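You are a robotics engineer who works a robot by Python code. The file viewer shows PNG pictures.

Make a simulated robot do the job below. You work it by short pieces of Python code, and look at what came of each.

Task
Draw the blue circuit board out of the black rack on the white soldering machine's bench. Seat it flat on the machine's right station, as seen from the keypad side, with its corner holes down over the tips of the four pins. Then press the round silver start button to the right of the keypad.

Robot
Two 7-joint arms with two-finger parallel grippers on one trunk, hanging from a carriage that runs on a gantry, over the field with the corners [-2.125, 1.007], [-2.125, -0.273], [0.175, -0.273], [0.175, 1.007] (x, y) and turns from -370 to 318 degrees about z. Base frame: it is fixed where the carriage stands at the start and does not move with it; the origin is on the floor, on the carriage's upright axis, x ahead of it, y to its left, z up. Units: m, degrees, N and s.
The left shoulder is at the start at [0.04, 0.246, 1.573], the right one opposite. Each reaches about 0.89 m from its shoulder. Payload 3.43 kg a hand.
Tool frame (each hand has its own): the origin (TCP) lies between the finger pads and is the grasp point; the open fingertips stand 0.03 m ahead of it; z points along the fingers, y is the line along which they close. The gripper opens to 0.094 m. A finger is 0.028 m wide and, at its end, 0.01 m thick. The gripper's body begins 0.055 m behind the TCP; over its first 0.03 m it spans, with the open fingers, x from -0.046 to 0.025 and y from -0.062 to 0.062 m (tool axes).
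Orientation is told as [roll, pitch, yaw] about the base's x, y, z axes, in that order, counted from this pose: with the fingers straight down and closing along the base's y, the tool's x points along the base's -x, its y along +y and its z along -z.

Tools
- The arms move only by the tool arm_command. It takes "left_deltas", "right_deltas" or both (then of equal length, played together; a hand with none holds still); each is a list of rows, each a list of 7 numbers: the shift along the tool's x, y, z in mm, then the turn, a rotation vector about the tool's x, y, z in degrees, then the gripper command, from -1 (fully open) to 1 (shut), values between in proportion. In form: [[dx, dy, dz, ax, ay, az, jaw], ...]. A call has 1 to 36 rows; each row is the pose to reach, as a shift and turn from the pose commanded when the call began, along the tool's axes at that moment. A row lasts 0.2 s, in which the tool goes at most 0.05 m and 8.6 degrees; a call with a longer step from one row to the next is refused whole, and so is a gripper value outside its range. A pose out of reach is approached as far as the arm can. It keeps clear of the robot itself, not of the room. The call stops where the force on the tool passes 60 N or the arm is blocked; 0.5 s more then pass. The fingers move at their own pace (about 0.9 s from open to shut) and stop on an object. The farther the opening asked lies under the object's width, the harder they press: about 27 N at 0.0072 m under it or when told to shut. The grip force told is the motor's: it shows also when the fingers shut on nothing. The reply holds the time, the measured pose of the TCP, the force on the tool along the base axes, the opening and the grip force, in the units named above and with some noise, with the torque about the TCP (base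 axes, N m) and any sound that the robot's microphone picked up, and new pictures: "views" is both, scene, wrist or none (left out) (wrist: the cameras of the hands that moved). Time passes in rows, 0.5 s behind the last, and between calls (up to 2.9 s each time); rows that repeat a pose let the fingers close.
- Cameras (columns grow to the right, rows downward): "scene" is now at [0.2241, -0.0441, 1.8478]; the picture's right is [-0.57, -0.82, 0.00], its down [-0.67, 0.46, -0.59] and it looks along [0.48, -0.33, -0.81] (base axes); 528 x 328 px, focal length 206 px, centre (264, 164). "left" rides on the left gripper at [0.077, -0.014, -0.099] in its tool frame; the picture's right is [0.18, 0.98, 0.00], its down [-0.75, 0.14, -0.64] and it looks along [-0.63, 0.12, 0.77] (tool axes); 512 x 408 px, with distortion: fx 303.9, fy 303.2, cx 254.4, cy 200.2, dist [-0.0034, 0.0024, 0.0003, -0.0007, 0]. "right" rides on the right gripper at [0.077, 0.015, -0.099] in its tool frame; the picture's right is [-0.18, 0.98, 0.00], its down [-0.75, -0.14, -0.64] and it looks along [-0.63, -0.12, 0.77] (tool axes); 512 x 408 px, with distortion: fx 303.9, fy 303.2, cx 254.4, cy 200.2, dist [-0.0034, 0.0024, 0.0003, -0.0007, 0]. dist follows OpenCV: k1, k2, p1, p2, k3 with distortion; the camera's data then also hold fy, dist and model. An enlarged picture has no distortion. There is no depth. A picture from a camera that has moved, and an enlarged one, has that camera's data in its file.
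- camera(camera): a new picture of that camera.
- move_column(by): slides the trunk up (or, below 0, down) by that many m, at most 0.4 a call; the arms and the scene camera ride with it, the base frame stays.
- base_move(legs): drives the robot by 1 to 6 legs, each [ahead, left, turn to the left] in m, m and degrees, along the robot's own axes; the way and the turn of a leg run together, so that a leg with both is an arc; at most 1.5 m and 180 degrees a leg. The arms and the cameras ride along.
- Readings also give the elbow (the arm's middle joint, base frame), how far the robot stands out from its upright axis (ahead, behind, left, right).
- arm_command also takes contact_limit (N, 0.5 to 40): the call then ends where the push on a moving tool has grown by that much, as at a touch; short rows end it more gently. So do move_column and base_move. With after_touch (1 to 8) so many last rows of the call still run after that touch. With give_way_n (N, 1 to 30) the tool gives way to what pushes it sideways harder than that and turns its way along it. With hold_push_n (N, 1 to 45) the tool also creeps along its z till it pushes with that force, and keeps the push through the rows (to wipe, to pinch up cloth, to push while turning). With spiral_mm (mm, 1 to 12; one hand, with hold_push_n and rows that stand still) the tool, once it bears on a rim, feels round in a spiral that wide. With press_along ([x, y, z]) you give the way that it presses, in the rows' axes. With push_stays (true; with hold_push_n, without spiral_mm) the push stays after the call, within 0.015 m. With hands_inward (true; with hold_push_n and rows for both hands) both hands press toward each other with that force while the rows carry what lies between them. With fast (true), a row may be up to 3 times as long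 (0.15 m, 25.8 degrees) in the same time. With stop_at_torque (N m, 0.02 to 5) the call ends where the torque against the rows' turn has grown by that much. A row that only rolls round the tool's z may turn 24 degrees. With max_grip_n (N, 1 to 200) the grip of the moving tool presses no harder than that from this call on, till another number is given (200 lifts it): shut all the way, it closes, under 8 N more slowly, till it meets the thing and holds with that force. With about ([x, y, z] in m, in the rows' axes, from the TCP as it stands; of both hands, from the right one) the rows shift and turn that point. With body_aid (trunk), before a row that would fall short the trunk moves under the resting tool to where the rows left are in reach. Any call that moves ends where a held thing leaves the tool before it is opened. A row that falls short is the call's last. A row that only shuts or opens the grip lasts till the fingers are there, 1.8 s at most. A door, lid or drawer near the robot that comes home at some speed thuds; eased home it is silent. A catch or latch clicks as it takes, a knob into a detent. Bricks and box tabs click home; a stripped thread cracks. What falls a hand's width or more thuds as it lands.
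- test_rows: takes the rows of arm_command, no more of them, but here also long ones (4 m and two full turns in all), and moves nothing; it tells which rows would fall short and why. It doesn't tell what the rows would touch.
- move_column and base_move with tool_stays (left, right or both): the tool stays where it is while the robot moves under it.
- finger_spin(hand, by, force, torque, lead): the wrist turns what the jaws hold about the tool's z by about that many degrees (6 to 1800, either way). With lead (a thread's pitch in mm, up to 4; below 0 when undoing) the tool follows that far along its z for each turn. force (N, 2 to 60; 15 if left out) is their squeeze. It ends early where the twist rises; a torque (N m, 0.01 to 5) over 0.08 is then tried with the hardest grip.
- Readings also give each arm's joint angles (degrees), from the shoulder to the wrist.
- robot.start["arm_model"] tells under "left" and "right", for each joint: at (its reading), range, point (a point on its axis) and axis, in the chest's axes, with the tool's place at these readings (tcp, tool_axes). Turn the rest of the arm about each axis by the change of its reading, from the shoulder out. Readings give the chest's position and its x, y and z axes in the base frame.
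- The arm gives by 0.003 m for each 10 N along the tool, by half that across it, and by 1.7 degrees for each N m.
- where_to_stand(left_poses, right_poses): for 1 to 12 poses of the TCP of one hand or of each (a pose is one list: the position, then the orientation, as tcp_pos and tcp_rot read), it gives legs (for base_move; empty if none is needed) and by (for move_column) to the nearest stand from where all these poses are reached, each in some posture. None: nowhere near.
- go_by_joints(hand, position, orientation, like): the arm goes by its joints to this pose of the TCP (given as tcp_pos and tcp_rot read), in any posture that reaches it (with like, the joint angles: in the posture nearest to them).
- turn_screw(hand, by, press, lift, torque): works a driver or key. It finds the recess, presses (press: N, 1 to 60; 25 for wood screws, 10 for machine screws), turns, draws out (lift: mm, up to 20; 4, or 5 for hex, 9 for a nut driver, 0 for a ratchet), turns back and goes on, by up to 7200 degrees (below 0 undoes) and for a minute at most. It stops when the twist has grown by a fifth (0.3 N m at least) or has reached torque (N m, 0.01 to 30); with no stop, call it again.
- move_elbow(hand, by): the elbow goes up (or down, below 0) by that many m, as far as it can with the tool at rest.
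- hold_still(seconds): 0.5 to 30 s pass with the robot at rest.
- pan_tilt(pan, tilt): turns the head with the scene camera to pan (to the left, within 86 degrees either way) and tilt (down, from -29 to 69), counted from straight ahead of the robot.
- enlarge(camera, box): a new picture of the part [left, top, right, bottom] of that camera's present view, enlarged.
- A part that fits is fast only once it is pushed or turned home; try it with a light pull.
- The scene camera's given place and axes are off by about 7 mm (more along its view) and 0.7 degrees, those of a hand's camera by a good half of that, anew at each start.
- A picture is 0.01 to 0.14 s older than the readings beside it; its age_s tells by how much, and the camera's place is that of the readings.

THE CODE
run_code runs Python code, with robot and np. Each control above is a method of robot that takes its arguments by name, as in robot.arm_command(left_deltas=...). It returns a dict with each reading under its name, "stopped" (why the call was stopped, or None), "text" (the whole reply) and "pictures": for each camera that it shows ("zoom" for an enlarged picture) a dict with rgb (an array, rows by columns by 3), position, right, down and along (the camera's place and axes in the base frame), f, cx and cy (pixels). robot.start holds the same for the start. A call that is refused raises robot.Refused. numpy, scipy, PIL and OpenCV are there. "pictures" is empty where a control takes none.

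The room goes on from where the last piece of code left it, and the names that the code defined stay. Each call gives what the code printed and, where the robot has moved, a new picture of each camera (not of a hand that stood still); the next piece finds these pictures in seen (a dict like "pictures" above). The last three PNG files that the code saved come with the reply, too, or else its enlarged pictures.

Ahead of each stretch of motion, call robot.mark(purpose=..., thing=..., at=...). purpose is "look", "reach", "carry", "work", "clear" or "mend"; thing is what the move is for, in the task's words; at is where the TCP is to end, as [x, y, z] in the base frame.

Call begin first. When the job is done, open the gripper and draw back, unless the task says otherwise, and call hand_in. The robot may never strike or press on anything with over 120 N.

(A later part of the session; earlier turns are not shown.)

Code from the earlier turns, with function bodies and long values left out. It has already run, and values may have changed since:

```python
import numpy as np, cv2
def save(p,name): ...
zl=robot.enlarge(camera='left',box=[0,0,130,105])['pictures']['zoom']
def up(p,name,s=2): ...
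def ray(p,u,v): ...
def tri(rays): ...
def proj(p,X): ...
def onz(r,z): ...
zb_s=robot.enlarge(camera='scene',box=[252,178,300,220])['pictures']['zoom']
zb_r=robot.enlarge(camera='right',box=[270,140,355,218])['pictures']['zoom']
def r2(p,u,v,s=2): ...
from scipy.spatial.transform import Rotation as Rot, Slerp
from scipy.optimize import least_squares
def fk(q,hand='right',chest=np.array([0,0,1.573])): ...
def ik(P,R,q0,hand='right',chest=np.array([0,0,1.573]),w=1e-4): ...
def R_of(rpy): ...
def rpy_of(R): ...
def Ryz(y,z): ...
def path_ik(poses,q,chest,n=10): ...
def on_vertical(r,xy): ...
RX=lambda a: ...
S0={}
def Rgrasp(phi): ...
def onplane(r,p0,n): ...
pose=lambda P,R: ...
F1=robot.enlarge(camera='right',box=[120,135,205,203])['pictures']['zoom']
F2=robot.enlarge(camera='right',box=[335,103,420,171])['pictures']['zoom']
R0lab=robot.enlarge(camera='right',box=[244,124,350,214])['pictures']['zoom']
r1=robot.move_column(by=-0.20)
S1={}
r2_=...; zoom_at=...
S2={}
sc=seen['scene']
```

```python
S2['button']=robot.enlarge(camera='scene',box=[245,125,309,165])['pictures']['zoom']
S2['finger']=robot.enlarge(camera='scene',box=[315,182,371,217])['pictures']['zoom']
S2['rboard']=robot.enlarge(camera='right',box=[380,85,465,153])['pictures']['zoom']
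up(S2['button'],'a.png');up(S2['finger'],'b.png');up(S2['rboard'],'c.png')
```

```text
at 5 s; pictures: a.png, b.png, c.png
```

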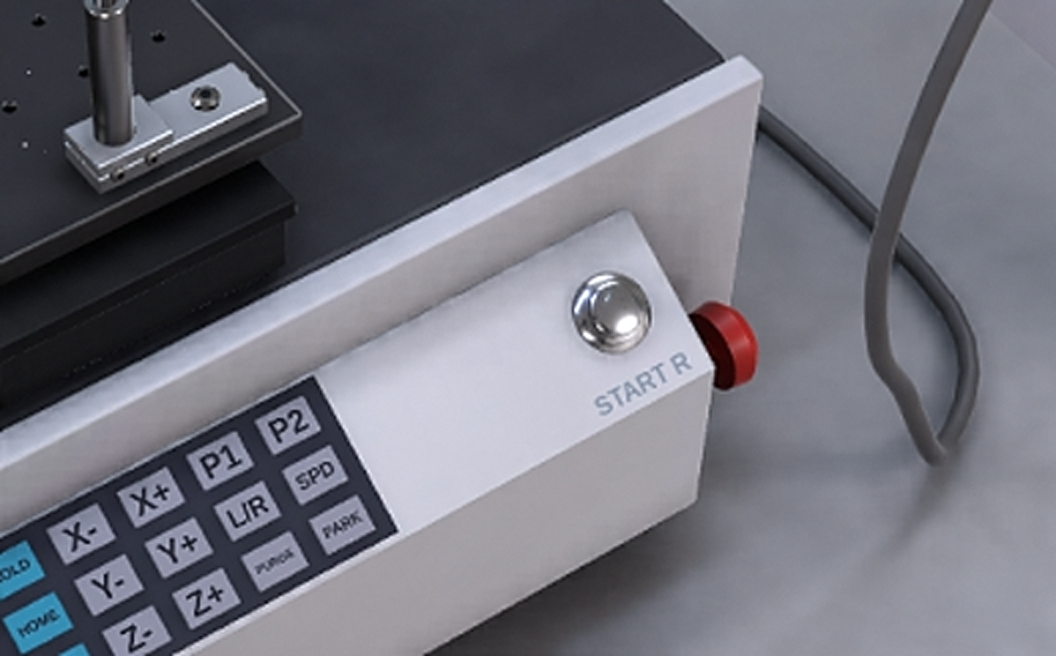

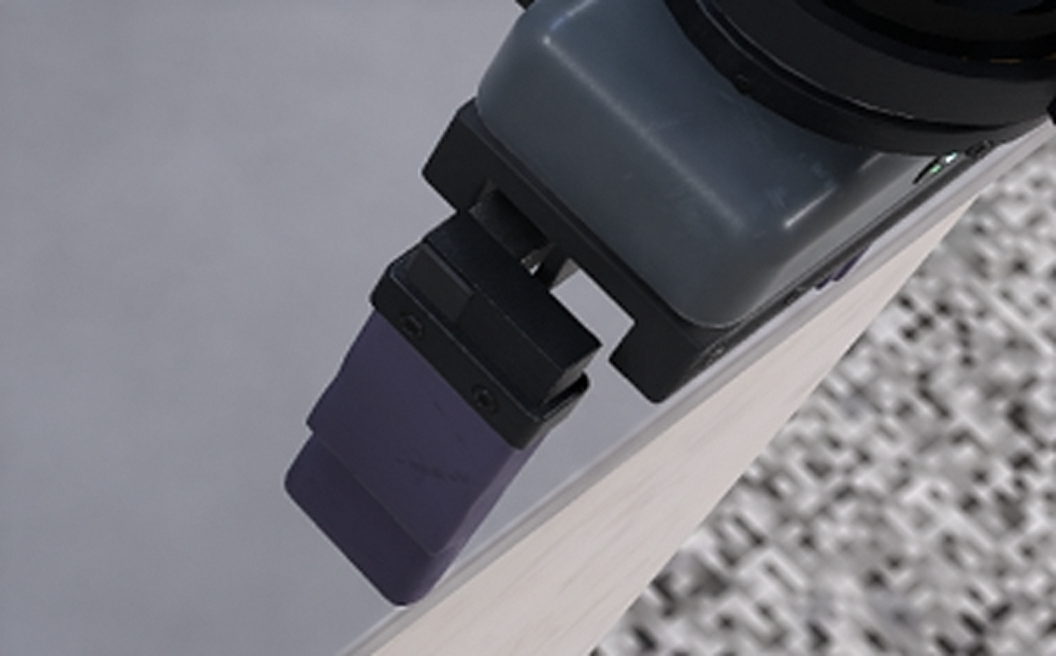

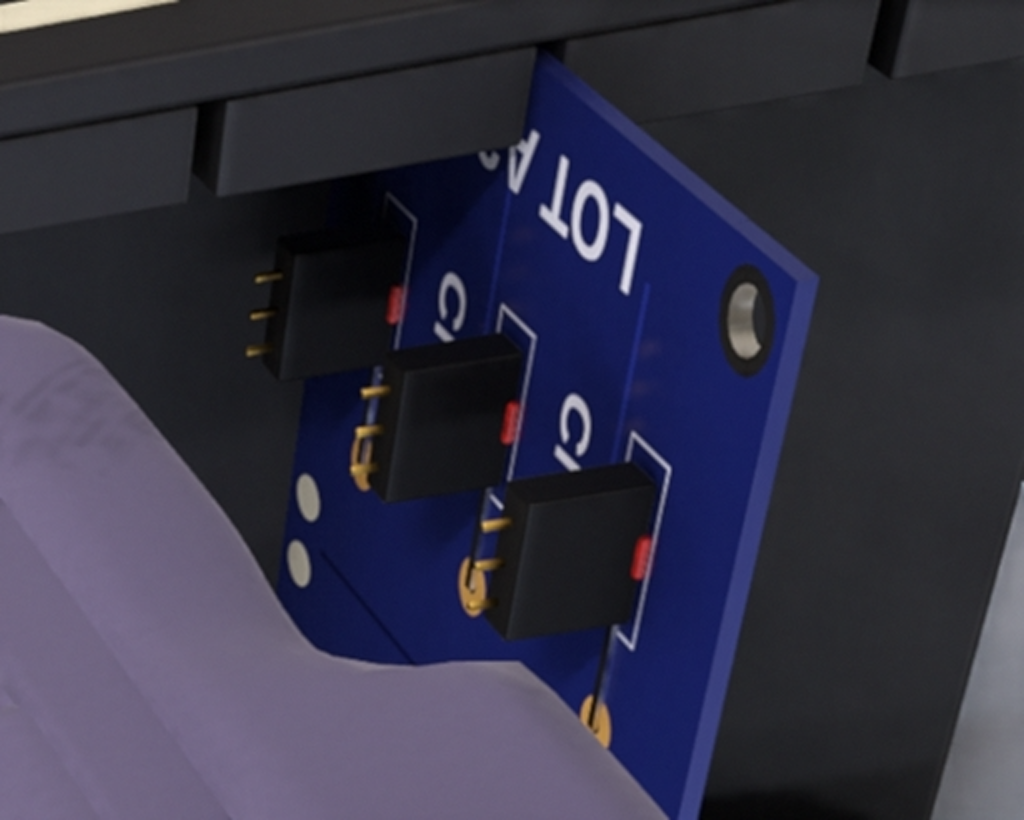

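```python
def camR(p):
    M=np.c_[p['right'],p['down'],p['along']];U,_,Vt=np.linalg.svd(M);return U@Vt
OBS=[]  # cam, view, picture, name, u, v, sigma(px of the 2x image)
def add(cam,view,p,sig=1.5,s=2,**pts):
    for k,(u,v) in pts.items(): OBS.append((cam,view,p,k,(u+0.5)/s-0.5,(v+0.5)/s-0.5,sig/s))
add('right','r0',R0lab,L4=(295,168),L3=(690,101),L2=(704,150),L1=(300,217),NLt=(967,132),NRt=(62,286),FLt=(965,643),FRt=(174,758))
add('right','r0',zb_r,sig=2,bN=(484,228),bF=(529,761))
add('right','r1',S1['right'],L4=(304,163),L3=(614,120),L2=(631,170),L1=(308,215),NRt=(122,268))
add('right','r2',S2['right'],L4=(263,171),L3=(659,98),L2=(705,128),L1=(288,205),NLt=(998,102),NRt=(53,268),FLt=(826,639),FRt=(84,745))
add('right','r2',S2['rboard'],sig=3,bN=(808,279))
add('left','l0',zl,sig=2,FLt=(846,720),bF=(343,706))
add('scene','s0',zb_s,L2=(532,515),L3=(531,543),L1=(741,379),L4=(738,407),NLt=(398,581),NRt=(861,284),FLt=(170,274),FRt=(617,2),bN=(592,381),bF=(369,102))
add('scene','s1',S1['rack'],L2=(544,514),L3=(543,543),L1=(730,400),L4=(726,429),NLt=(425,570),NRt=(838,317),FLt=(220,309),FRt=(616,84),bN=(600,386),bF=(398,151))
add('scene','s2',S2['rack'],L2=(551,521),L3=(550,540),L1=(738,390),L4=(733,409),NLt=(430,602),NRt=(847,301),FLt=(224,289),FRt=(622,34),bN=(610,415),bF=(403,139))
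add('scene','s0',S0['pins'],tFL=(484,389),tFR=(726,276),tBR=(503,41),tBL=(266,146),sFL=(412,623),sFR=(823,423),sBR=(607,195),sBL=(207,378),pBL=(107,407),pFR=(915,437),hFL=(489,446),hFR=(728,333),hBR=(509,101),hBL=(275,205))
add('scene','s1',S1['pins'],tFL=(507,394),tFR=(711,312),tBR=(528,145),tBL=(332,218),sFL=(451,609),sFR=(790,461),sBR=(615,297),sBL=(288,429),pBL=(206,453),pFR=(866,476),hFL=(513,452),hFR=(712,370),hBR=(534,201),hBL=(340,274))
add('scene','s2',S2['pins'],tFL=(501,391),tFR=(711,293),tBR=(529,100),tBL=(328,186),sFL=(447,587),sFR=(794,419),sBR=(620,231),sBL=(285,381),pBL=(202,403),pFR=(871,432),hFL=(508,442),hFR=(714,344),hBR=(536,152),hBL=(337,237))
add('scene','s0',S0['button'],sig=3,btn=(515,161),eT=(541,6),eF=(673,246),kT=(63,256),kF=(191,493),eB=(651,457))
add('scene','s2',S2['button'],sig=2,btn=(611,311),eT=(628,210),eF=(714,368),kT=(314,374),kF=(399,531),eB=(697,499))
# the given mount of the right camera, from readings
PAIRS=[(robot.start,R0lab),(r1,S1['right']),(r2_,S2['right'])]
def mount():
    Rs=[];ts=[]
    for rd,p in PAIRS:
        Rt=R_of(rd['right_tcp_rot']);Rs.append(Rt.T@camR(p));ts.append(Rt.T@(p['position']-np.array(rd['right_tcp_pos'])))
    return Rot.from_matrix(Rs).mean().as_matrix(),np.mean(ts,0),np.array(ts)
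MR,Mt,ts=mount();print(ts)
Mt=np.clip(Mt,[0.0765,0.0145,-0.0995],[0.0775,0.0155,-0.0985]);print(MR,Mt)
def tool_of(p):
    Rt=camR(p)@MR.T;return p['position']-Rt@Mt,Rt
FING=[(F1,(486,170),(1,-1)),(F1,(718,692),(-1,-1)),(F2,(332,133),(1,1)),(F2,(306,738),(-1,1))]
def cpose(p,e):
    R=camR(p);return p['position']+R@e[:3]*1e-3,R@Rot.from_rotvec(np.radians(e[3:])).as_matrix()
def cproj(p,e,X):
    o,R=cpose(p,e);d=R.T@(X-o);return np.array([p['cx']+p['f']*d[0]/d[2],p['cy']+p['f']*d[1]/d[2]])
def BA(extra=None,nx=0,x0=None):
    names=sorted({o[3] for o in OBS});views=sorted({o[1] for o in OBS});cams=['scene','right','left']
    X0=[]
    for n in names:
        rs=[ray(o[2],o[4],o[5]) for o in OBS if o[3]==n]
        X0.append(tri(rs)[0] if len(rs)>1 else rs[0][0]+0.5*rs[0][1])
    X0=np.array(X0)
    def unpack(x):
        E=dict(zip(cams,x[:18].reshape(3,6)));i=18
        V=dict(zip(views,x[i:i+6*len(views)].reshape(-1,6)));i+=6*len(views)
        fg=x[i:i+3];i+=3
        P=dict(zip(names,X0+x[i:i+3*len(names)].reshape(-1,3)*1e-3));i+=3*len(names)
        return E,V,fg,P,x[i:]
    def f(x):
        E,V,fg,P,ex=unpack(x);r=[];cache={}
        for cam,view,p,n,u,v,sg in OBS:
            if view not in cache: cache[view]=cpose(p,E[cam]+V[view])
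            o,R=cache[view];d=R.T@(P[n]-o)
            r+=[(p['cx']+p['f']*d[0]/d[2]-u)/sg,(p['cy']+p['f']*d[1]/d[2]-v)/sg]
        for p,(u,v),(sx,sy) in FING:
            t,Rt=tool_of(p);X=t+Rt@np.array([sx*(14+fg[0]),sy*(47+fg[1]),30+fg[2]])*1e-3
            r+=list((cproj(p,E['right'],X)-[u/2-.25,v/2-.25])/2.5)
        r+=list(fg/np.array([0.5,1.5,0.7]))
        for c in cams: r+=list(E[c]/(np.array([4,4,7,.5,.5,.5])*(1 if c=='scene' else .6)))
        for v in views: r+=list(V[v]/np.array([.3,.3,.3,.03,.03,.03]))
        if extra: r+=list(extra(E,V,P,ex))
        return np.array(r)
    x=np.r_[np.zeros(18+6*len(views)+3+3*len(names)),x0 if x0 is not None else np.zeros(nx)]
    s=least_squares(f,x,loss='soft_l1',f_scale=2)
    sd=np.sqrt(np.diag(np.linalg.pinv(s.jac.T@s.jac)))
    E,V,fg,P,ex=unpack(s.x);i=18+6*len(views)+3
    SD=dict(zip(names,sd[i:i+3*len(names)].reshape(-1,3)))
    res=s.fun[:2*len(OBS)].reshape(-1,2)
    print('rms',np.sqrt((res**2).mean()),'bad',[(o[1],o[3],r.round(1)) for o,r in zip(OBS,res) if np.abs(r).max()>2.5])
    print('finger res',s.fun[2*len(OBS):2*len(OBS)+8].round(1),'fg',fg)
    for j,c in enumerate(cams): print(c,E[c].round(2),sd[6*j:6*j+6].round(2))
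    return E,V,P,SD,ex,sd[len(sd)-len(ex):],s
def level(E,V,P,ex):
    r=[]
    for grp in (['NLt','NRt','FLt','FRt'],['tFL','tFR','tBL','tBR'],['hFL','hFR','hBL','hBR'],['sFL','sFR','sBL','sBR'],['bN','bF'],['L1','L2'],['L3','L4'],['pBL','pFR']):
        z=np.array([P[k][2] for k in grp]);r+=list((z-z.mean())/2e-4)
    for k in ('FL','FR','BL','BR'): r+=list((P['t'+k]-P['h'+k])[:2]/3e-4)
    return r
E,V,P,SD,ex,_,s=BA(level)
for k in P: print(k,P[k],SD[k].round(1))
```

```text
[[ 0.0782  0.014  -0.0987]
 [ 0.0789  0.0152 -0.0994]
 [ 0.0788  0.0155 -0.099 ]]
[[-0.1846 -0.7537 -0.6308]
 [ 0.9828 -0.1415 -0.1186]
 [ 0.0001 -0.6418  0.7669]] [ 0.0775  0.0149 -0.099 ]
rms 0.6093261418366156 bad [('s0', 'NLt', array([1.1, 4.5]))]
finger res [ 0.   0.  -0.1  0.  -0.4 -0.2  0.4  0.2] fg [-0.4482  0.55    0.069 ]
scene [ 6.14 -2.44  0.73  0.34  0.04 -0.06] [2.43 2.08 2.68 0.12 0.13 0.12]
right [-3.75 -0.08  0.5   0.35 -0.2   0.16] [0.33 0.61 2.4  0.11 0.11 0.09]
left [ 1.72  1.44  1.39 -0.21  0.33 -0.04] [2.25 2.11 3.2  0.22 0.24 0.23]
FLt [ 0.6973 -0.3042  0.8235] [1.6 0.9 2.3]
FRt [ 0.6979 -0.5042  0.8234] [1.6 0.8 2.3]
L1 [ 0.5536 -0.4494  0.8133] [1.5 0.7 2.3]
L2 [ 0.5539 -0.3589  0.8133] [1.5 0.8 2.3]
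L3 [ 0.5532 -0.359   0.7917] [1.5 0.8 2.3]
L4 [ 0.5528 -0.4496  0.7918] [1.5 0.7 2.3]
NLt [ 0.5552 -0.3041  0.8234] [1.5 0.8 2.3]
NRt [ 0.5547 -0.5042  0.8234] [1.5 0.7 2.3]
bF [ 0.6906 -0.3851  0.8744] [1.6 0.8 2.2]
bN [ 0.5608 -0.3848  0.8745] [1.5 0.7 2.2]
btn [ 0.9064 -0.6301  0.8813] [19.9 17.3 28.8]
eB [ 0.8799 -0.6512  0.8023] [13.3 12.5 21.9]
eF [ 0.8752 -0.646   0.8746] [14.1 13.4 21.8]
eT [ 0.9229 -0.6474  0.9007] [23.1 20.2 31.8]
hBL [ 1.0886 -0.4197  1.0261] [2.8 1.7 3.2]
hBR [ 1.0891 -0.4981  1.0261] [2.8 1.8 3.2]
hFL [ 0.9704 -0.4199  1.0261] [2.6 1.6 3.2]
hFR [ 0.9709 -0.498   1.0261] [2.5 1.7 3.2]
kF [ 0.8845 -0.5365  0.8637] [14.4 10.6 22.1]
kT [ 0.9355 -0.5412  0.8824] [24.2 16.6 33.3]
pBL [ 1.1004 -0.362   0.9691] [3.5 1.8 3.7]
pFR [ 0.9556 -0.5504  0.9691] [3.  2.  3.7]
sBL [ 1.0875 -0.3894  0.9757] [3.  1.7 3.4]
sBR [ 1.0886 -0.5279  0.9757] [3.  1.9 3.4]
sFL [ 0.9694 -0.3894  0.9757] [2.7 1.6 3.4]
sFR [ 0.9702 -0.5279  0.9758] [2.7 1.8 3.4]
tBL [ 1.0885 -0.4198  1.048 ] [2.8 1.7 3.1]
tBR [ 1.0891 -0.4981  1.048 ] [2.8 1.8 3.1]
tFL [ 0.9703 -0.42    1.048 ] [2.6 1.6 3.1]
tFR [ 0.9708 -0.4981  1.048 ] [2.5 1.7 3.1]
at 5 s; pictures: none, as the robot has not moved
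```

```python
def cray(cam,p,u,v,s=2,view=None):
    e=E[cam]+(V[view] if view in V else 0);o,R=cpose(p,e)
    u=(u+.5)/s-.5;v=(v+.5)/s-.5
    d=R@np.array([(u-p['cx'])/p['f'],(v-p['cy'])/p.get('fy',p['f']),1]);return o,d/np.linalg.norm(d)
for nm,px in dict(corner=(798,281),hole=(747,320),holeA=(747,283),holeB=(747,358),c1a=(628,463),c1b=(656,485),c1c=(630,622),c2a=(499,335),c2b=(522,353),silk=(633,433)).items():
    print(nm,onplane(cray('right',S2['rboard'],*px,view='r2'),[0,-0.3856,0],[0,1,0]))
print('wall inner top',onz(cray('right',S2['rboard'],218,195,view='r2'),0.8234))
print('bench edge',onz(cray('scene',S2['rack'],1050,335,view='s2'),0.78),onz(cray('scene',S2['rack'],630,650,view='s2'),0.78))
print('handle top',tri([cray('scene',sc,296,249,s=1),cray('right',robot.start['pictures']['right'],278,97,s=1)]))
def rows_to(p0,Rs,wps,step=0.04,ang=7.0,ease=True):
    """wps: list of (P,R,jaw); straight pieces, eased at both ends"""
    Ps=[np.array(p0)]+[np.array(w[0],float) for w in wps];RR=[Rs]+[w[1] for w in wps]
    L=[max(np.linalg.norm(Ps[i+1]-Ps[i])/step,np.degrees(Rot.from_matrix(RR[i].T@RR[i+1]).magnitude())/ang,1e-6) for i in range(len(wps))]
    C=np.r_[0,np.cumsum(L)];n=int(np.ceil(C[-1]))+(2 if ease else 0)
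    w=np.ones(n)
    if ease and n>=4: w[[0,-1]]=0.33;w[[1,-2]]=0.7
    S=np.cumsum(w)/w.sum()*C[-1];sl=Slerp(C,Rot.from_matrix(RR));rows=[]
    for s_ in np.minimum(S,C[-1]):
        i=min(np.searchsorted(C,s_,side='left')-1,len(wps)-1);i=max(i,0)
        p=Ps[i]+(Ps[i+1]-Ps[i])*(s_-C[i])/L[i]
        rows.append([float(v) for v in np.r_[Rs.T@(p-Ps[0])*1000,Rot.from_matrix(Rs.T@sl(s_).as_matrix()).as_rotvec(degrees=True),wps[i][2]]])
    return rows
Rg=Rgrasp(10);zg_=Rg[:,2]
tipc=np.array([0.5608+0.019,-0.385,0.8425-0.0118*np.tan(np.radians(10))])
Gb=tipc-0.03*zg_;PRE=Gb-0.06*zg_;print('grasp',Gb,'pre',PRE)
t0,Rt0=tool_of(S2['right'])
rows=rows_to(t0,Rt0,[(PRE,Rg,0.0)],ang=6)
print(len(rows));print(robot.test_rows(right_deltas=rows)['text'])
Rp=RX(-90)@Rg
allrows=rows_to(t0,Rt0,[(PRE,Rg,0.0),(Gb,Rg,0),(Gb+[0,0,0.07],Rg,1),([0.75,-0.45,1.08],Rp,1),([0.953,-0.443,1.075],Rp,1),([0.953,-0.443,1.025],Rp,1)],step=0.05,ang=10,ease=False)
print(len(allrows));print(robot.test_rows(right_deltas=allrows)['text'])
```

```text
corner [ 0.5608 -0.3856  0.8745]
hole [ 0.5669 -0.3856  0.8683]
holeA [ 0.5641 -0.3856  0.8672]
holeB [ 0.5698 -0.3856  0.8696]
c1a [ 0.5867 -0.3856  0.8542]
c1b [ 0.5863 -0.3856  0.8596]
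c1c [ 0.5998 -0.3856  0.8599]
c2a [ 0.5866 -0.3856  0.8267]
c2b [ 0.5862 -0.3856  0.8317]
silk [ 0.5839 -0.3856  0.8541]
wall inner top [ 0.5689 -0.4123  0.8234]
bench edge [ 0.5055 -0.5809  0.78  ] [ 0.5063 -0.3627  0.78  ]
handle top (array([ 0.5079, -0.4256,  0.6666]), [0.4, 0.4])
grasp [ 0.5503 -0.385   0.8456] pre [ 0.4912 -0.385   0.856 ]
16
every row is in reach
25
every row is in reach
at 5 s; pictures: scene
```

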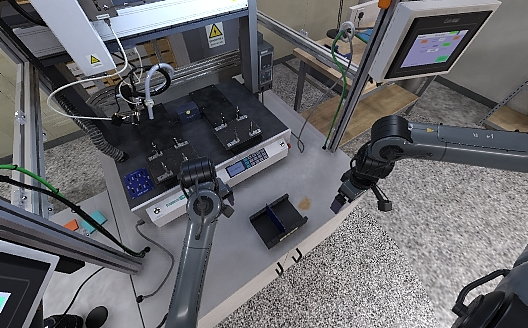

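```python
def brief(r):
    print('stopped:',r['stopped'],'| t',r['time_s'])
    for k in ('right_tcp_pos','right_tcp_rot','right_force','right_torque','right_finger_gap','right_grip_force','right_joint angles','right_elbow','chest position'): print('  ',k,r.get(k))
    known=set(robot.start.keys())
    for k in r:
        if k not in known: print('  *',k,r[k])
robot.mark(purpose='reach',thing='blue circuit board',at=[float(v) for v in Gb])
r3=robot.arm_command(right_deltas=rows);brief(r3)
S3={}
S3['full']=robot.camera(camera='right')['pictures']['right'];sc3=robot.camera(camera='scene')['pictures']['scene']
print(tool_of(S3['full']),rpy_of(tool_of(S3['full'])[1]))
S3['board']=zoom_at('right',S3['full'],[0.5608,-0.385,0.835],200,160)
S3['rack']=zoom_at('scene',sc3,[0.58,-0.385,0.84],100,62)
up(S3['board'],'a.png');up(S3['rack'],'b.png')
```

```text
stopped: None | t 8.5
   right_tcp_pos [0.4911, -0.385, 0.8555]
   right_tcp_rot [0.1, -80.1, -0.1]
   right_force [1.1, 0.3, -0.2]
   right_torque [-0.02, -0.03, -0.03]
   right_finger_gap 0.0472
   right_grip_force 0.0
   right_joint angles [-17.1, 40.7, -60.6, 95.0, 65.1, 3.2, 36.5]
   right_elbow [0.1457, -0.5632, 1.107]
   chest position [0.168, -0.1188, 1.3732]
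  * right joints allow a turn about the tool's z of [180.0, -210.0]
(array([ 0.4909, -0.3847,  0.857 ]), array([[-0.1705, -0.0001,  0.9854],
       [ 0.0007,  1.    ,  0.0002],
       [-0.9854,  0.0007, -0.1705]])) [  0.2484 -80.1854  -0.2376]
at 9 s; pictures: scene, right, a.png, b.png
```

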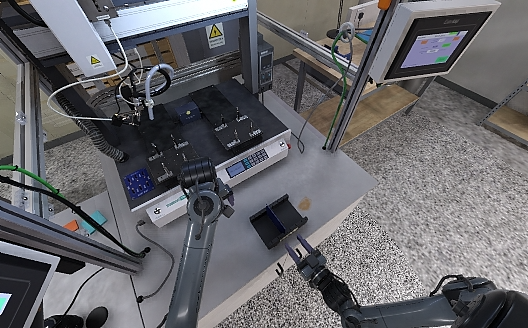

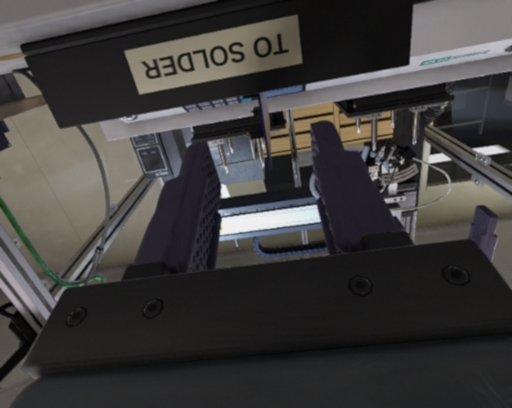

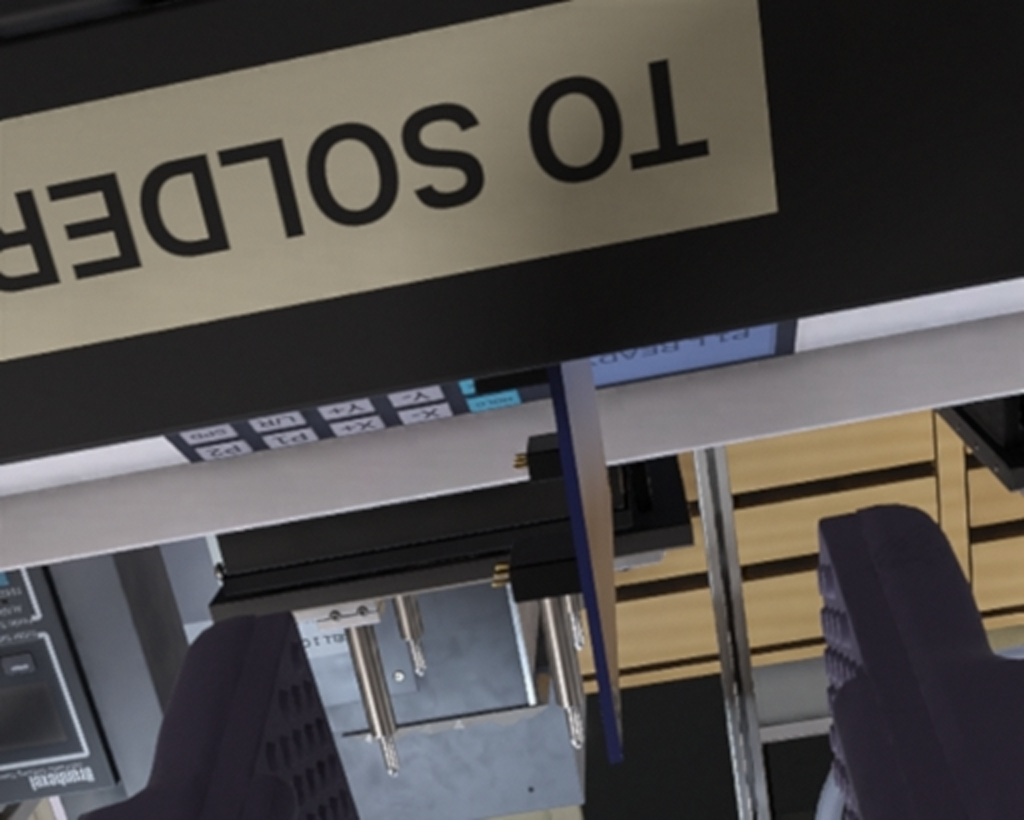

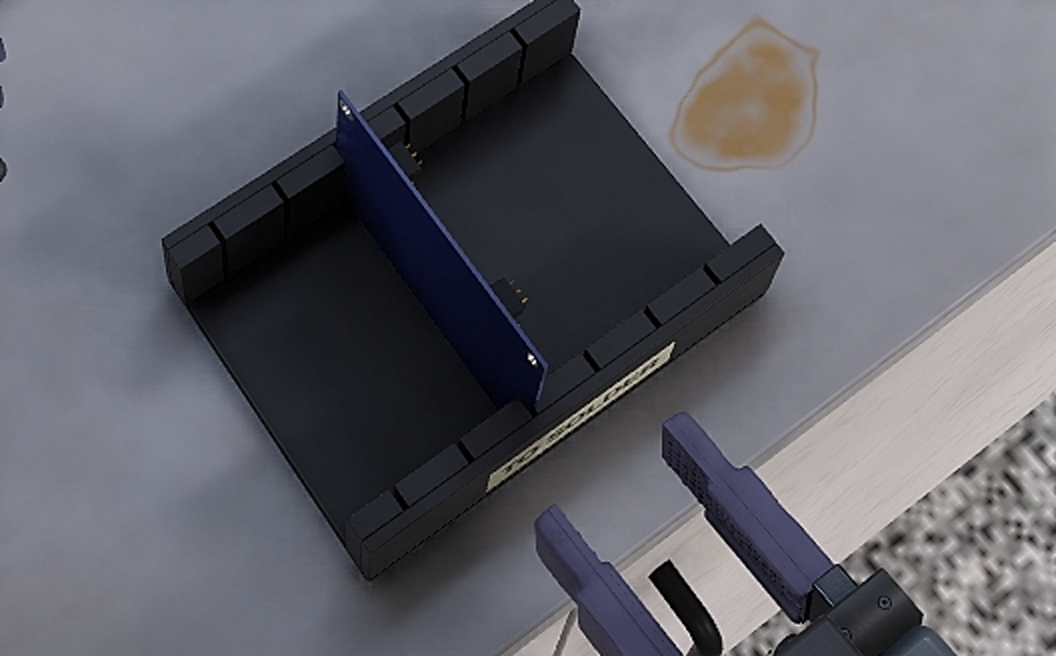

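```python
S3['pins']=robot.enlarge(camera='right',box=[192,112,277,180])['pictures']['zoom']
S3['label']=robot.enlarge(camera='right',box=[50,0,310,208])['pictures']['zoom']
S3['btn']=robot.enlarge(camera='right',box=[95,80,195,160])['pictures']['zoom']
up(S3['pins'],'a.png');up(S3['label'],'b.png');up(S3['btn'],'c.png')
for nm,keys in (('pins',['tFL','tFR','tBL','tBR','hFL','hFR','bN']),('label',['L1','L2','L3','L4','NRt']),('btn',['btn','eT','kT'])):
    print(nm,{k:(cproj(S3[nm],E['right'],P[k])*2+.5).round() for k in keys})
```

```text
pins {'tFL': array([870., 646.]), 'tFR': array([436., 715.]), 'tBL': array([874., 413.]), 'tBR': array([498., 475.]), 'hFL': array([849., 529.]), 'hFR': array([408., 601.]), 'bN': array([926., 650.])}
label {'L1': array([335., 351.]), 'L2': array([980., 219.]), 'L3': array([959.,  28.]), 'L4': array([269., 182.]), 'NRt': array([ 24., 488.])}
btn {'btn': array([343., 332.]), 'eT': array([331., 435.]), 'kT': array([884., 205.])}
at 9 s; pictures: a.png, b.png, c.png
```

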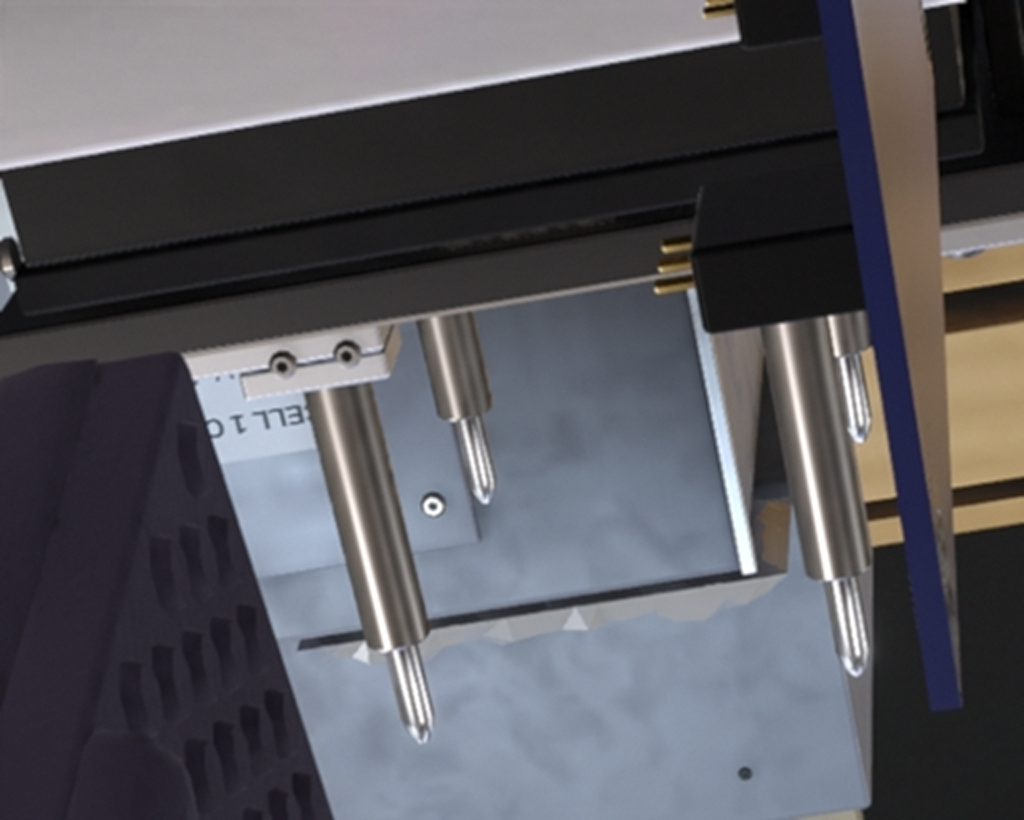

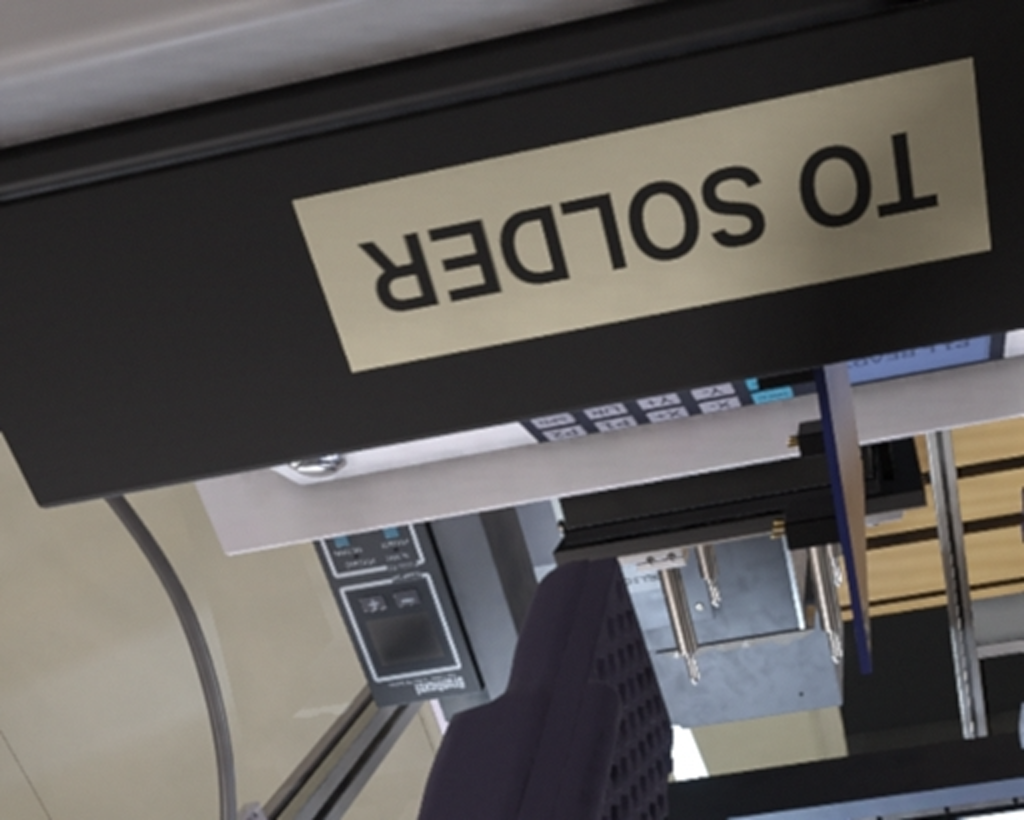

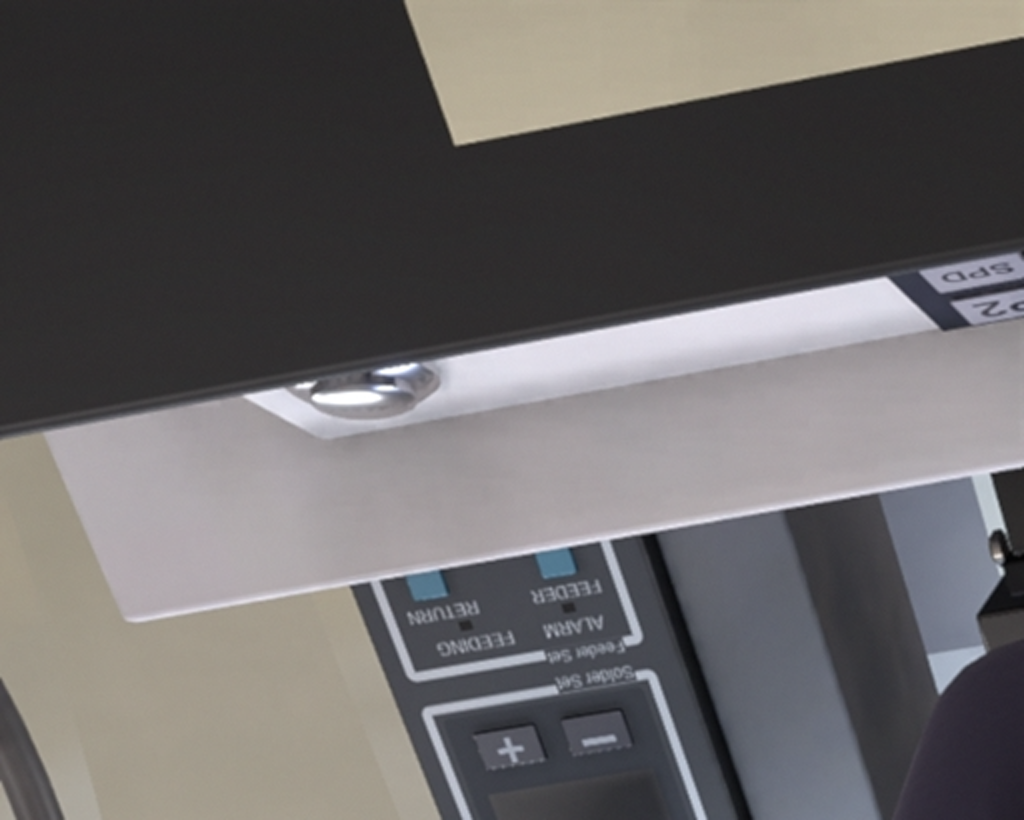

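```python
add('right','r3',S3['pins'],sig=2.5,tFL=(856,676),tFR=(423,743),tBL=(860,443),tBR=(486,504),bN=(945,710),hFL=(838,564),hFR=(396,636),hBR=(465,408))
add('right','r3',S3['label'],L1=(353,373),L2=(991,249),L3=(973,57),L4=(292,200),NRt=(42,507))
add('right','r3',S3['btn'],sig=3,eT=(325,439),kT=(944,331))
add('right','r3',S3['btn'],sig=6,btn=(364,398))
add('scene','s3',S3['rack'],L2=(488,474),L3=(487,492),L1=(675,342),L4=(670,360),NRt=(784,253),FLt=(162,240),bN=(547,366),bF=(340,90))
OBS[:]=[o for o in OBS if not (o[1]=='s0' and o[3]=='NLt')]
def vtool(p,v):
    o,R=cpose(p,v);Rt=R@MR.T;return o-Rt@Mt,Rt
def ex3(E,V,P,ex):
    r=level(E,V,P,ex)
    t,Rt=vtool(S3['pins'],V['r3'])
    for px,X in (((663,421),(-13.6,-24.1,30)),((661,461),(13.6,-24.1,30)),((555,503),(-13.6,24.1,30))):
        r+=list((cproj(S3['rack'],E['scene']+V['s3'],t+Rt@np.array(X)*1e-3)*2+.5-px)/3)
    r+=[(P['eT'][2]-P['kT'][2])/1.5e-3,(P['eF'][2]-P['kF'][2])/1.5e-3,(P['eT'][1]-P['eF'][1])/1e-3,(P['kT'][1]-P['kF'][1])/5e-4]
    return r
E,V,P,SD,ex,_,s=BA(ex3)
for k in P: print(k,P[k],SD[k].round(1))
print({k:v.round(2) for k,v in V.items()})
t3,Rt3=vtool(S3['pins'],V['r3']);print('tool',t3)
print('near edge low',onplane(cray('right',S3['board'],555,366,view='r3'),P['bN'],[1,0,0]))
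```

```text
rms 0.5943977452782222 bad [('s1', 'NLt', array([0.8, 3.5]))]
finger res [ 0.2 -0.2 -0.2 -0.  -0.3 -0.1  0.3  0.1] fg [-0.2691  1.2173 -0.2941]
scene [10.97 -4.07 -2.08  0.26 -0.22  0.21] [1.83 1.63 1.43 0.09 0.11 0.07]
right [-4.51  0.77 -1.86  0.45  0.04  0.18] [0.19 0.43 0.57 0.08 0.06 0.06]
left [ 2.33  1.76 -0.94 -0.25  0.35 -0.  ] [2.36 2.14 2.98 0.22 0.24 0.23]
FLt [ 0.6957 -0.3029  0.8263] [0.7 0.5 0.5]
FRt [ 0.6959 -0.5026  0.8262] [0.7 0.5 0.5]
L1 [ 0.5519 -0.4479  0.8159] [0.5 0.3 0.5]
L2 [ 0.5523 -0.3574  0.8161] [0.5 0.3 0.5]
L3 [ 0.5518 -0.3574  0.7939] [0.5 0.3 0.5]
L4 [ 0.5516 -0.4479  0.7936] [0.5 0.3 0.5]
NLt [ 0.5533 -0.3026  0.8261] [0.6 0.4 0.5]
NRt [ 0.553  -0.5026  0.826 ] [0.5 0.4 0.5]
bF [ 0.6888 -0.3839  0.8774] [0.6 0.5 0.5]
bN [ 0.559  -0.3838  0.8775] [0.5 0.3 0.4]
btn [ 0.8992 -0.6251  0.8904] [1.1 1.  1.1]
eB [ 0.8778 -0.6499  0.8043] [13.1 12.2 21.6]
eF [ 0.8751 -0.6472  0.8732] [1.3 1.2 1.7]
eT [ 0.9221 -0.6475  0.9009] [1.  0.9 0.9]
hBL [ 1.0859 -0.4201  1.03  ] [1.1 0.9 0.9]
hBR [ 1.0857 -0.4981  1.0301] [1.1 0.9 0.9]
hFL [ 0.9675 -0.42    1.03  ] [0.9 0.8 0.9]
hFR [ 0.9676 -0.498   1.03  ] [0.9 0.8 0.9]
kF [ 0.8776 -0.532   0.8736] [1.2 0.9 1.6]
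kT [ 0.9213 -0.5319  0.9018] [0.9 0.8 0.9]
pBL [ 1.0988 -0.3623  0.9726] [2.8 1.2 2.6]
pFR [ 0.9524 -0.5497  0.9726] [2.3 1.6 2.6]
sBL [ 1.0857 -0.3897  0.9792] [2.2 1.1 2. ]
sBR [ 1.0857 -0.5277  0.9792] [2.2 1.4 2. ]
sFL [ 0.9674 -0.3894  0.9792] [1.9 1.  2. ]
sFR [ 0.9672 -0.5274  0.9792] [1.9 1.3 2. ]
tBL [ 1.0858 -0.4203  1.0518] [1.1 0.9 0.9]
tBR [ 1.0858 -0.4982  1.0517] [1.1 0.9 0.9]
tFL [ 0.9676 -0.4203  1.0517] [0.8 0.8 0.9]
tFR [ 0.9676 -0.4982  1.0516] [0.9 0.8 0.9]
{'l0': array([ 0.03,  0.03, -0.  , -0.  ,  0.  , -0.  ]), 'r0': array([-0.18,  0.26,  0.04, -0.03, -0.02,  0.01]), 'r1': array([-0.21,  0.17, -0.  , -0.01, -0.02,  0.  ]), 'r2': array([ 0.33, -0.21,  0.  ,  0.02,  0.01,  0.01]), 'r3': array([ 0.08, -0.05, -0.24,  0.02,  0.04, -0.02]), 's0': array([ 0.13,  0.08, -0.02, -0.01,  0.03, -0.  ]), 's1': array([-0.02, -0.03, -0.02,  0.01, -0.  ,  0.01]), 's2': array([ 0.02,  0.08, -0.01, -0.02, -0.01, -0.  ]), 's3': array([-0.1 , -0.15,  0.05,  0.02, -0.02, -0.  ])}
tool [ 0.4907 -0.3845  0.8568]
near edge low [ 0.559  -0.383   0.8283]
at 9 s; pictures: none, as the robot has not moved
```

```python
tipc=np.array([0.559+0.0195,-0.3829,0.845-0.0125*np.tan(np.radians(10))])
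Gb=tipc-0.03*zg_;print(Gb)
robot.mark(purpose='reach',thing='blue circuit board',at=[float(v) for v in Gb])
rows=rows_to(t3,Rt3,[(Gb,Rg,0.6)],step=0.015)
rows+=[rows[-1][:6]+[1.0]]*2
r4=robot.arm_command(right_deltas=rows);brief(r4)
S4={}
S4['full']=robot.camera(camera='right')['pictures']['right'];sc4=robot.camera(camera='scene')['pictures']['scene']
t4,Rt4=tool_of(S4['full']);print(t4,Rt4)
S4['board']=zoom_at('right',S4['full'],[0.56,-0.383,0.845],220,176)
S4['rack']=zoom_at('scene',sc4,[0.60,-0.375,0.85],80,50)
up(S4['board'],'a.png');up(S4['rack'],'b.png')
```

```text
[ 0.549  -0.3829  0.848 ]
stopped: None | t 10.9
   right_tcp_pos [0.55, -0.383, 0.8469]
   right_tcp_rot [-0.6, -79.8, 0.6]
   right_force [0.2, 0.4, -0.3]
   right_torque [0.02, 0.0, -0.01]
   right_finger_gap 0.0008
   right_grip_force 26.9
   right_joint angles [-10.3, 38.7, -59.2, 90.7, 59.5, -0.3, 38.1]
   right_elbow [0.1742, -0.5558, 1.0915]
   chest position [0.1692, -0.119, 1.3707]
  * left_mean force [0.42, 0.35, 0.03]
  * right_mean force [-0.34, 0.25, 0.39]
  * right joints allow a turn about the tool's z of [180.0, -220.0]
[ 0.5486 -0.3833  0.8483] [[-0.1755 -0.001   0.9845]
 [-0.0025  1.      0.0006]
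 [-0.9845 -0.0024 -0.1755]]
at 11 s; pictures: scene, right, a.png, b.png
```

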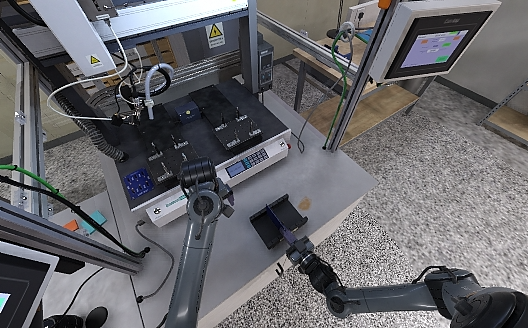

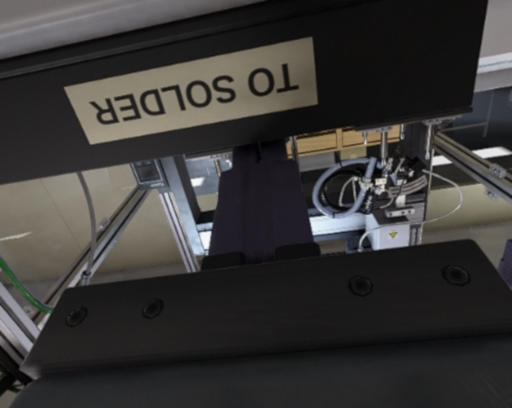

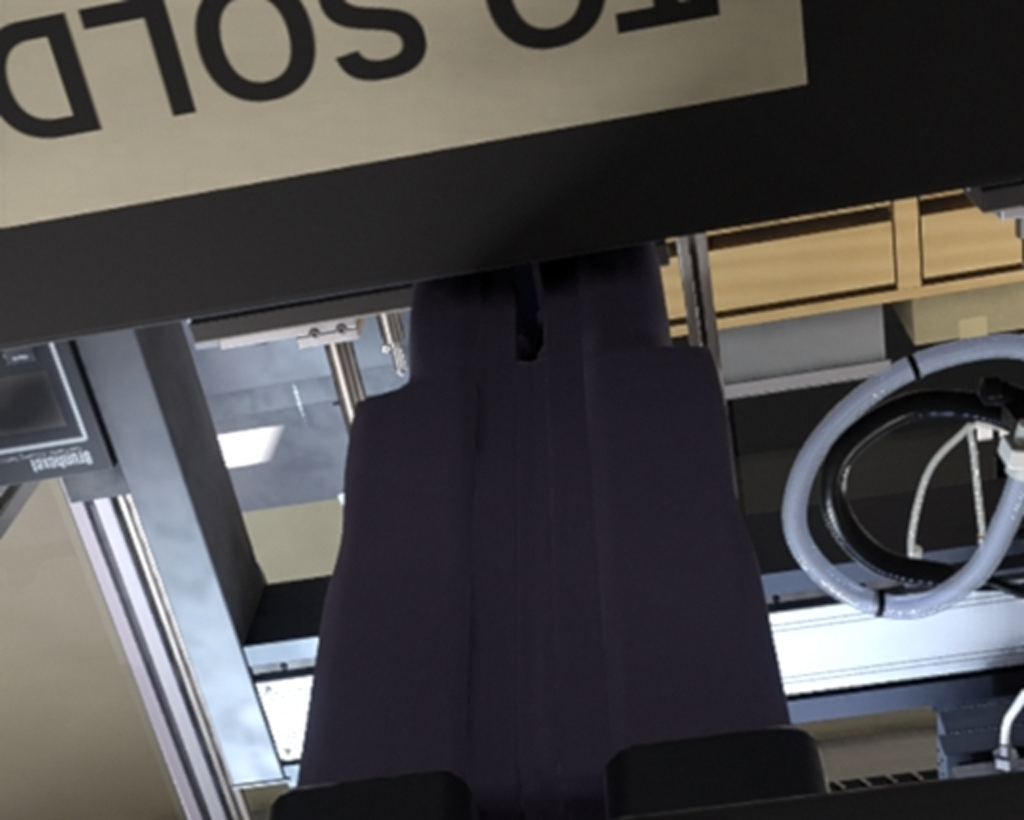

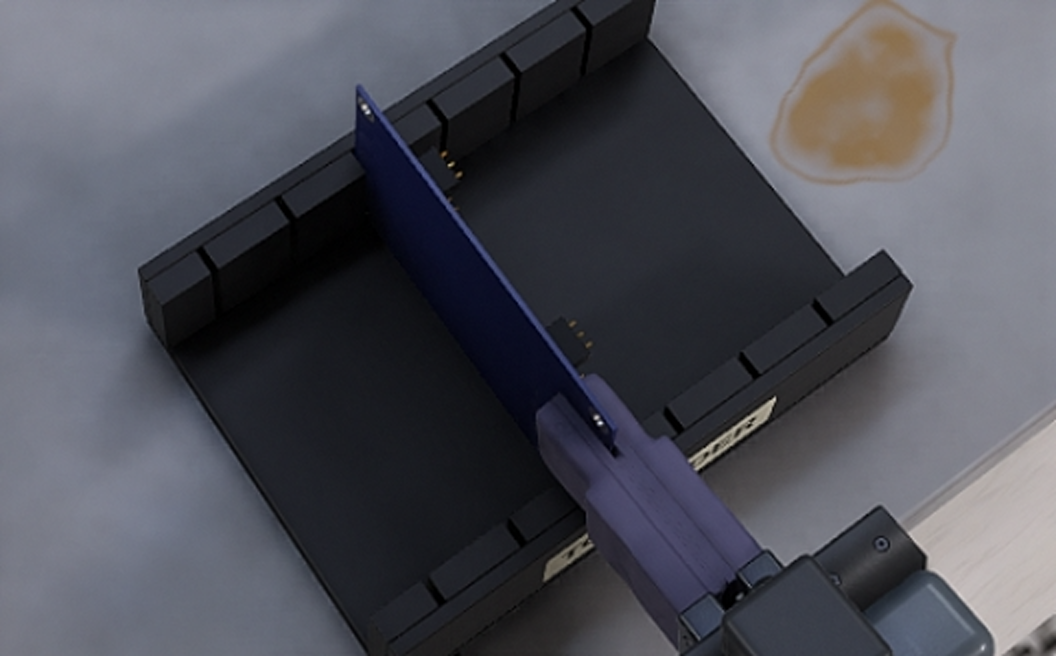

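```python
S4['label']=robot.enlarge(camera='right',box=[55,0,335,224])['pictures']['zoom']
UP=Gb+[0,0,0.06]
robot.mark(purpose='work',thing='blue circuit board',at=[float(v) for v in UP])
rows=rows_to(Gb,Rg,[(UP,Rg,1.0)],step=0.01)
r5=robot.arm_command(right_deltas=rows,contact_limit=8);brief(r5)
S5={}
S5['full']=robot.camera(camera='right')['pictures']['right'];sc5=robot.camera(camera='scene')['pictures']['scene']
t5,Rt5=tool_of(S5['full']);print(t5,Rt5)
S5['board']=robot.enlarge(camera='right',box=[140,0,360,176])['pictures']['zoom']
S5['rack']=zoom_at('scene',sc5,[0.615,-0.38,0.88],80,50)
up(S5['board'],'a.png');up(S5['rack'],'b.png');up(S4['label'],'c.png')
```

```text
stopped: None | t 13.9
   right_tcp_pos [0.5512, -0.3834, 0.9071]
   right_tcp_rot [-1.1, -79.8, 1.1]
   right_force [-0.5, -0.2, 0.2]
   right_torque [-0.01, -0.01, -0.01]
   right_finger_gap 0.0008
   right_grip_force 27.1
   right_joint angles [-12.3, 44.9, -58.0, 104.7, 60.2, -6.0, 32.1]
   right_elbow [0.1722, -0.584, 1.1175]
   chest position [0.1692, -0.119, 1.3706]
  * right joints allow a turn about the tool's z of [170.0, -210.0]
[ 0.5511 -0.3827  0.9062] [[-0.1773 -0.0007  0.9842]
 [-0.0043  1.     -0.0001]
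 [-0.9841 -0.0042 -0.1773]]
at 14 s; pictures: scene, right, a.png, b.png, c.png
```

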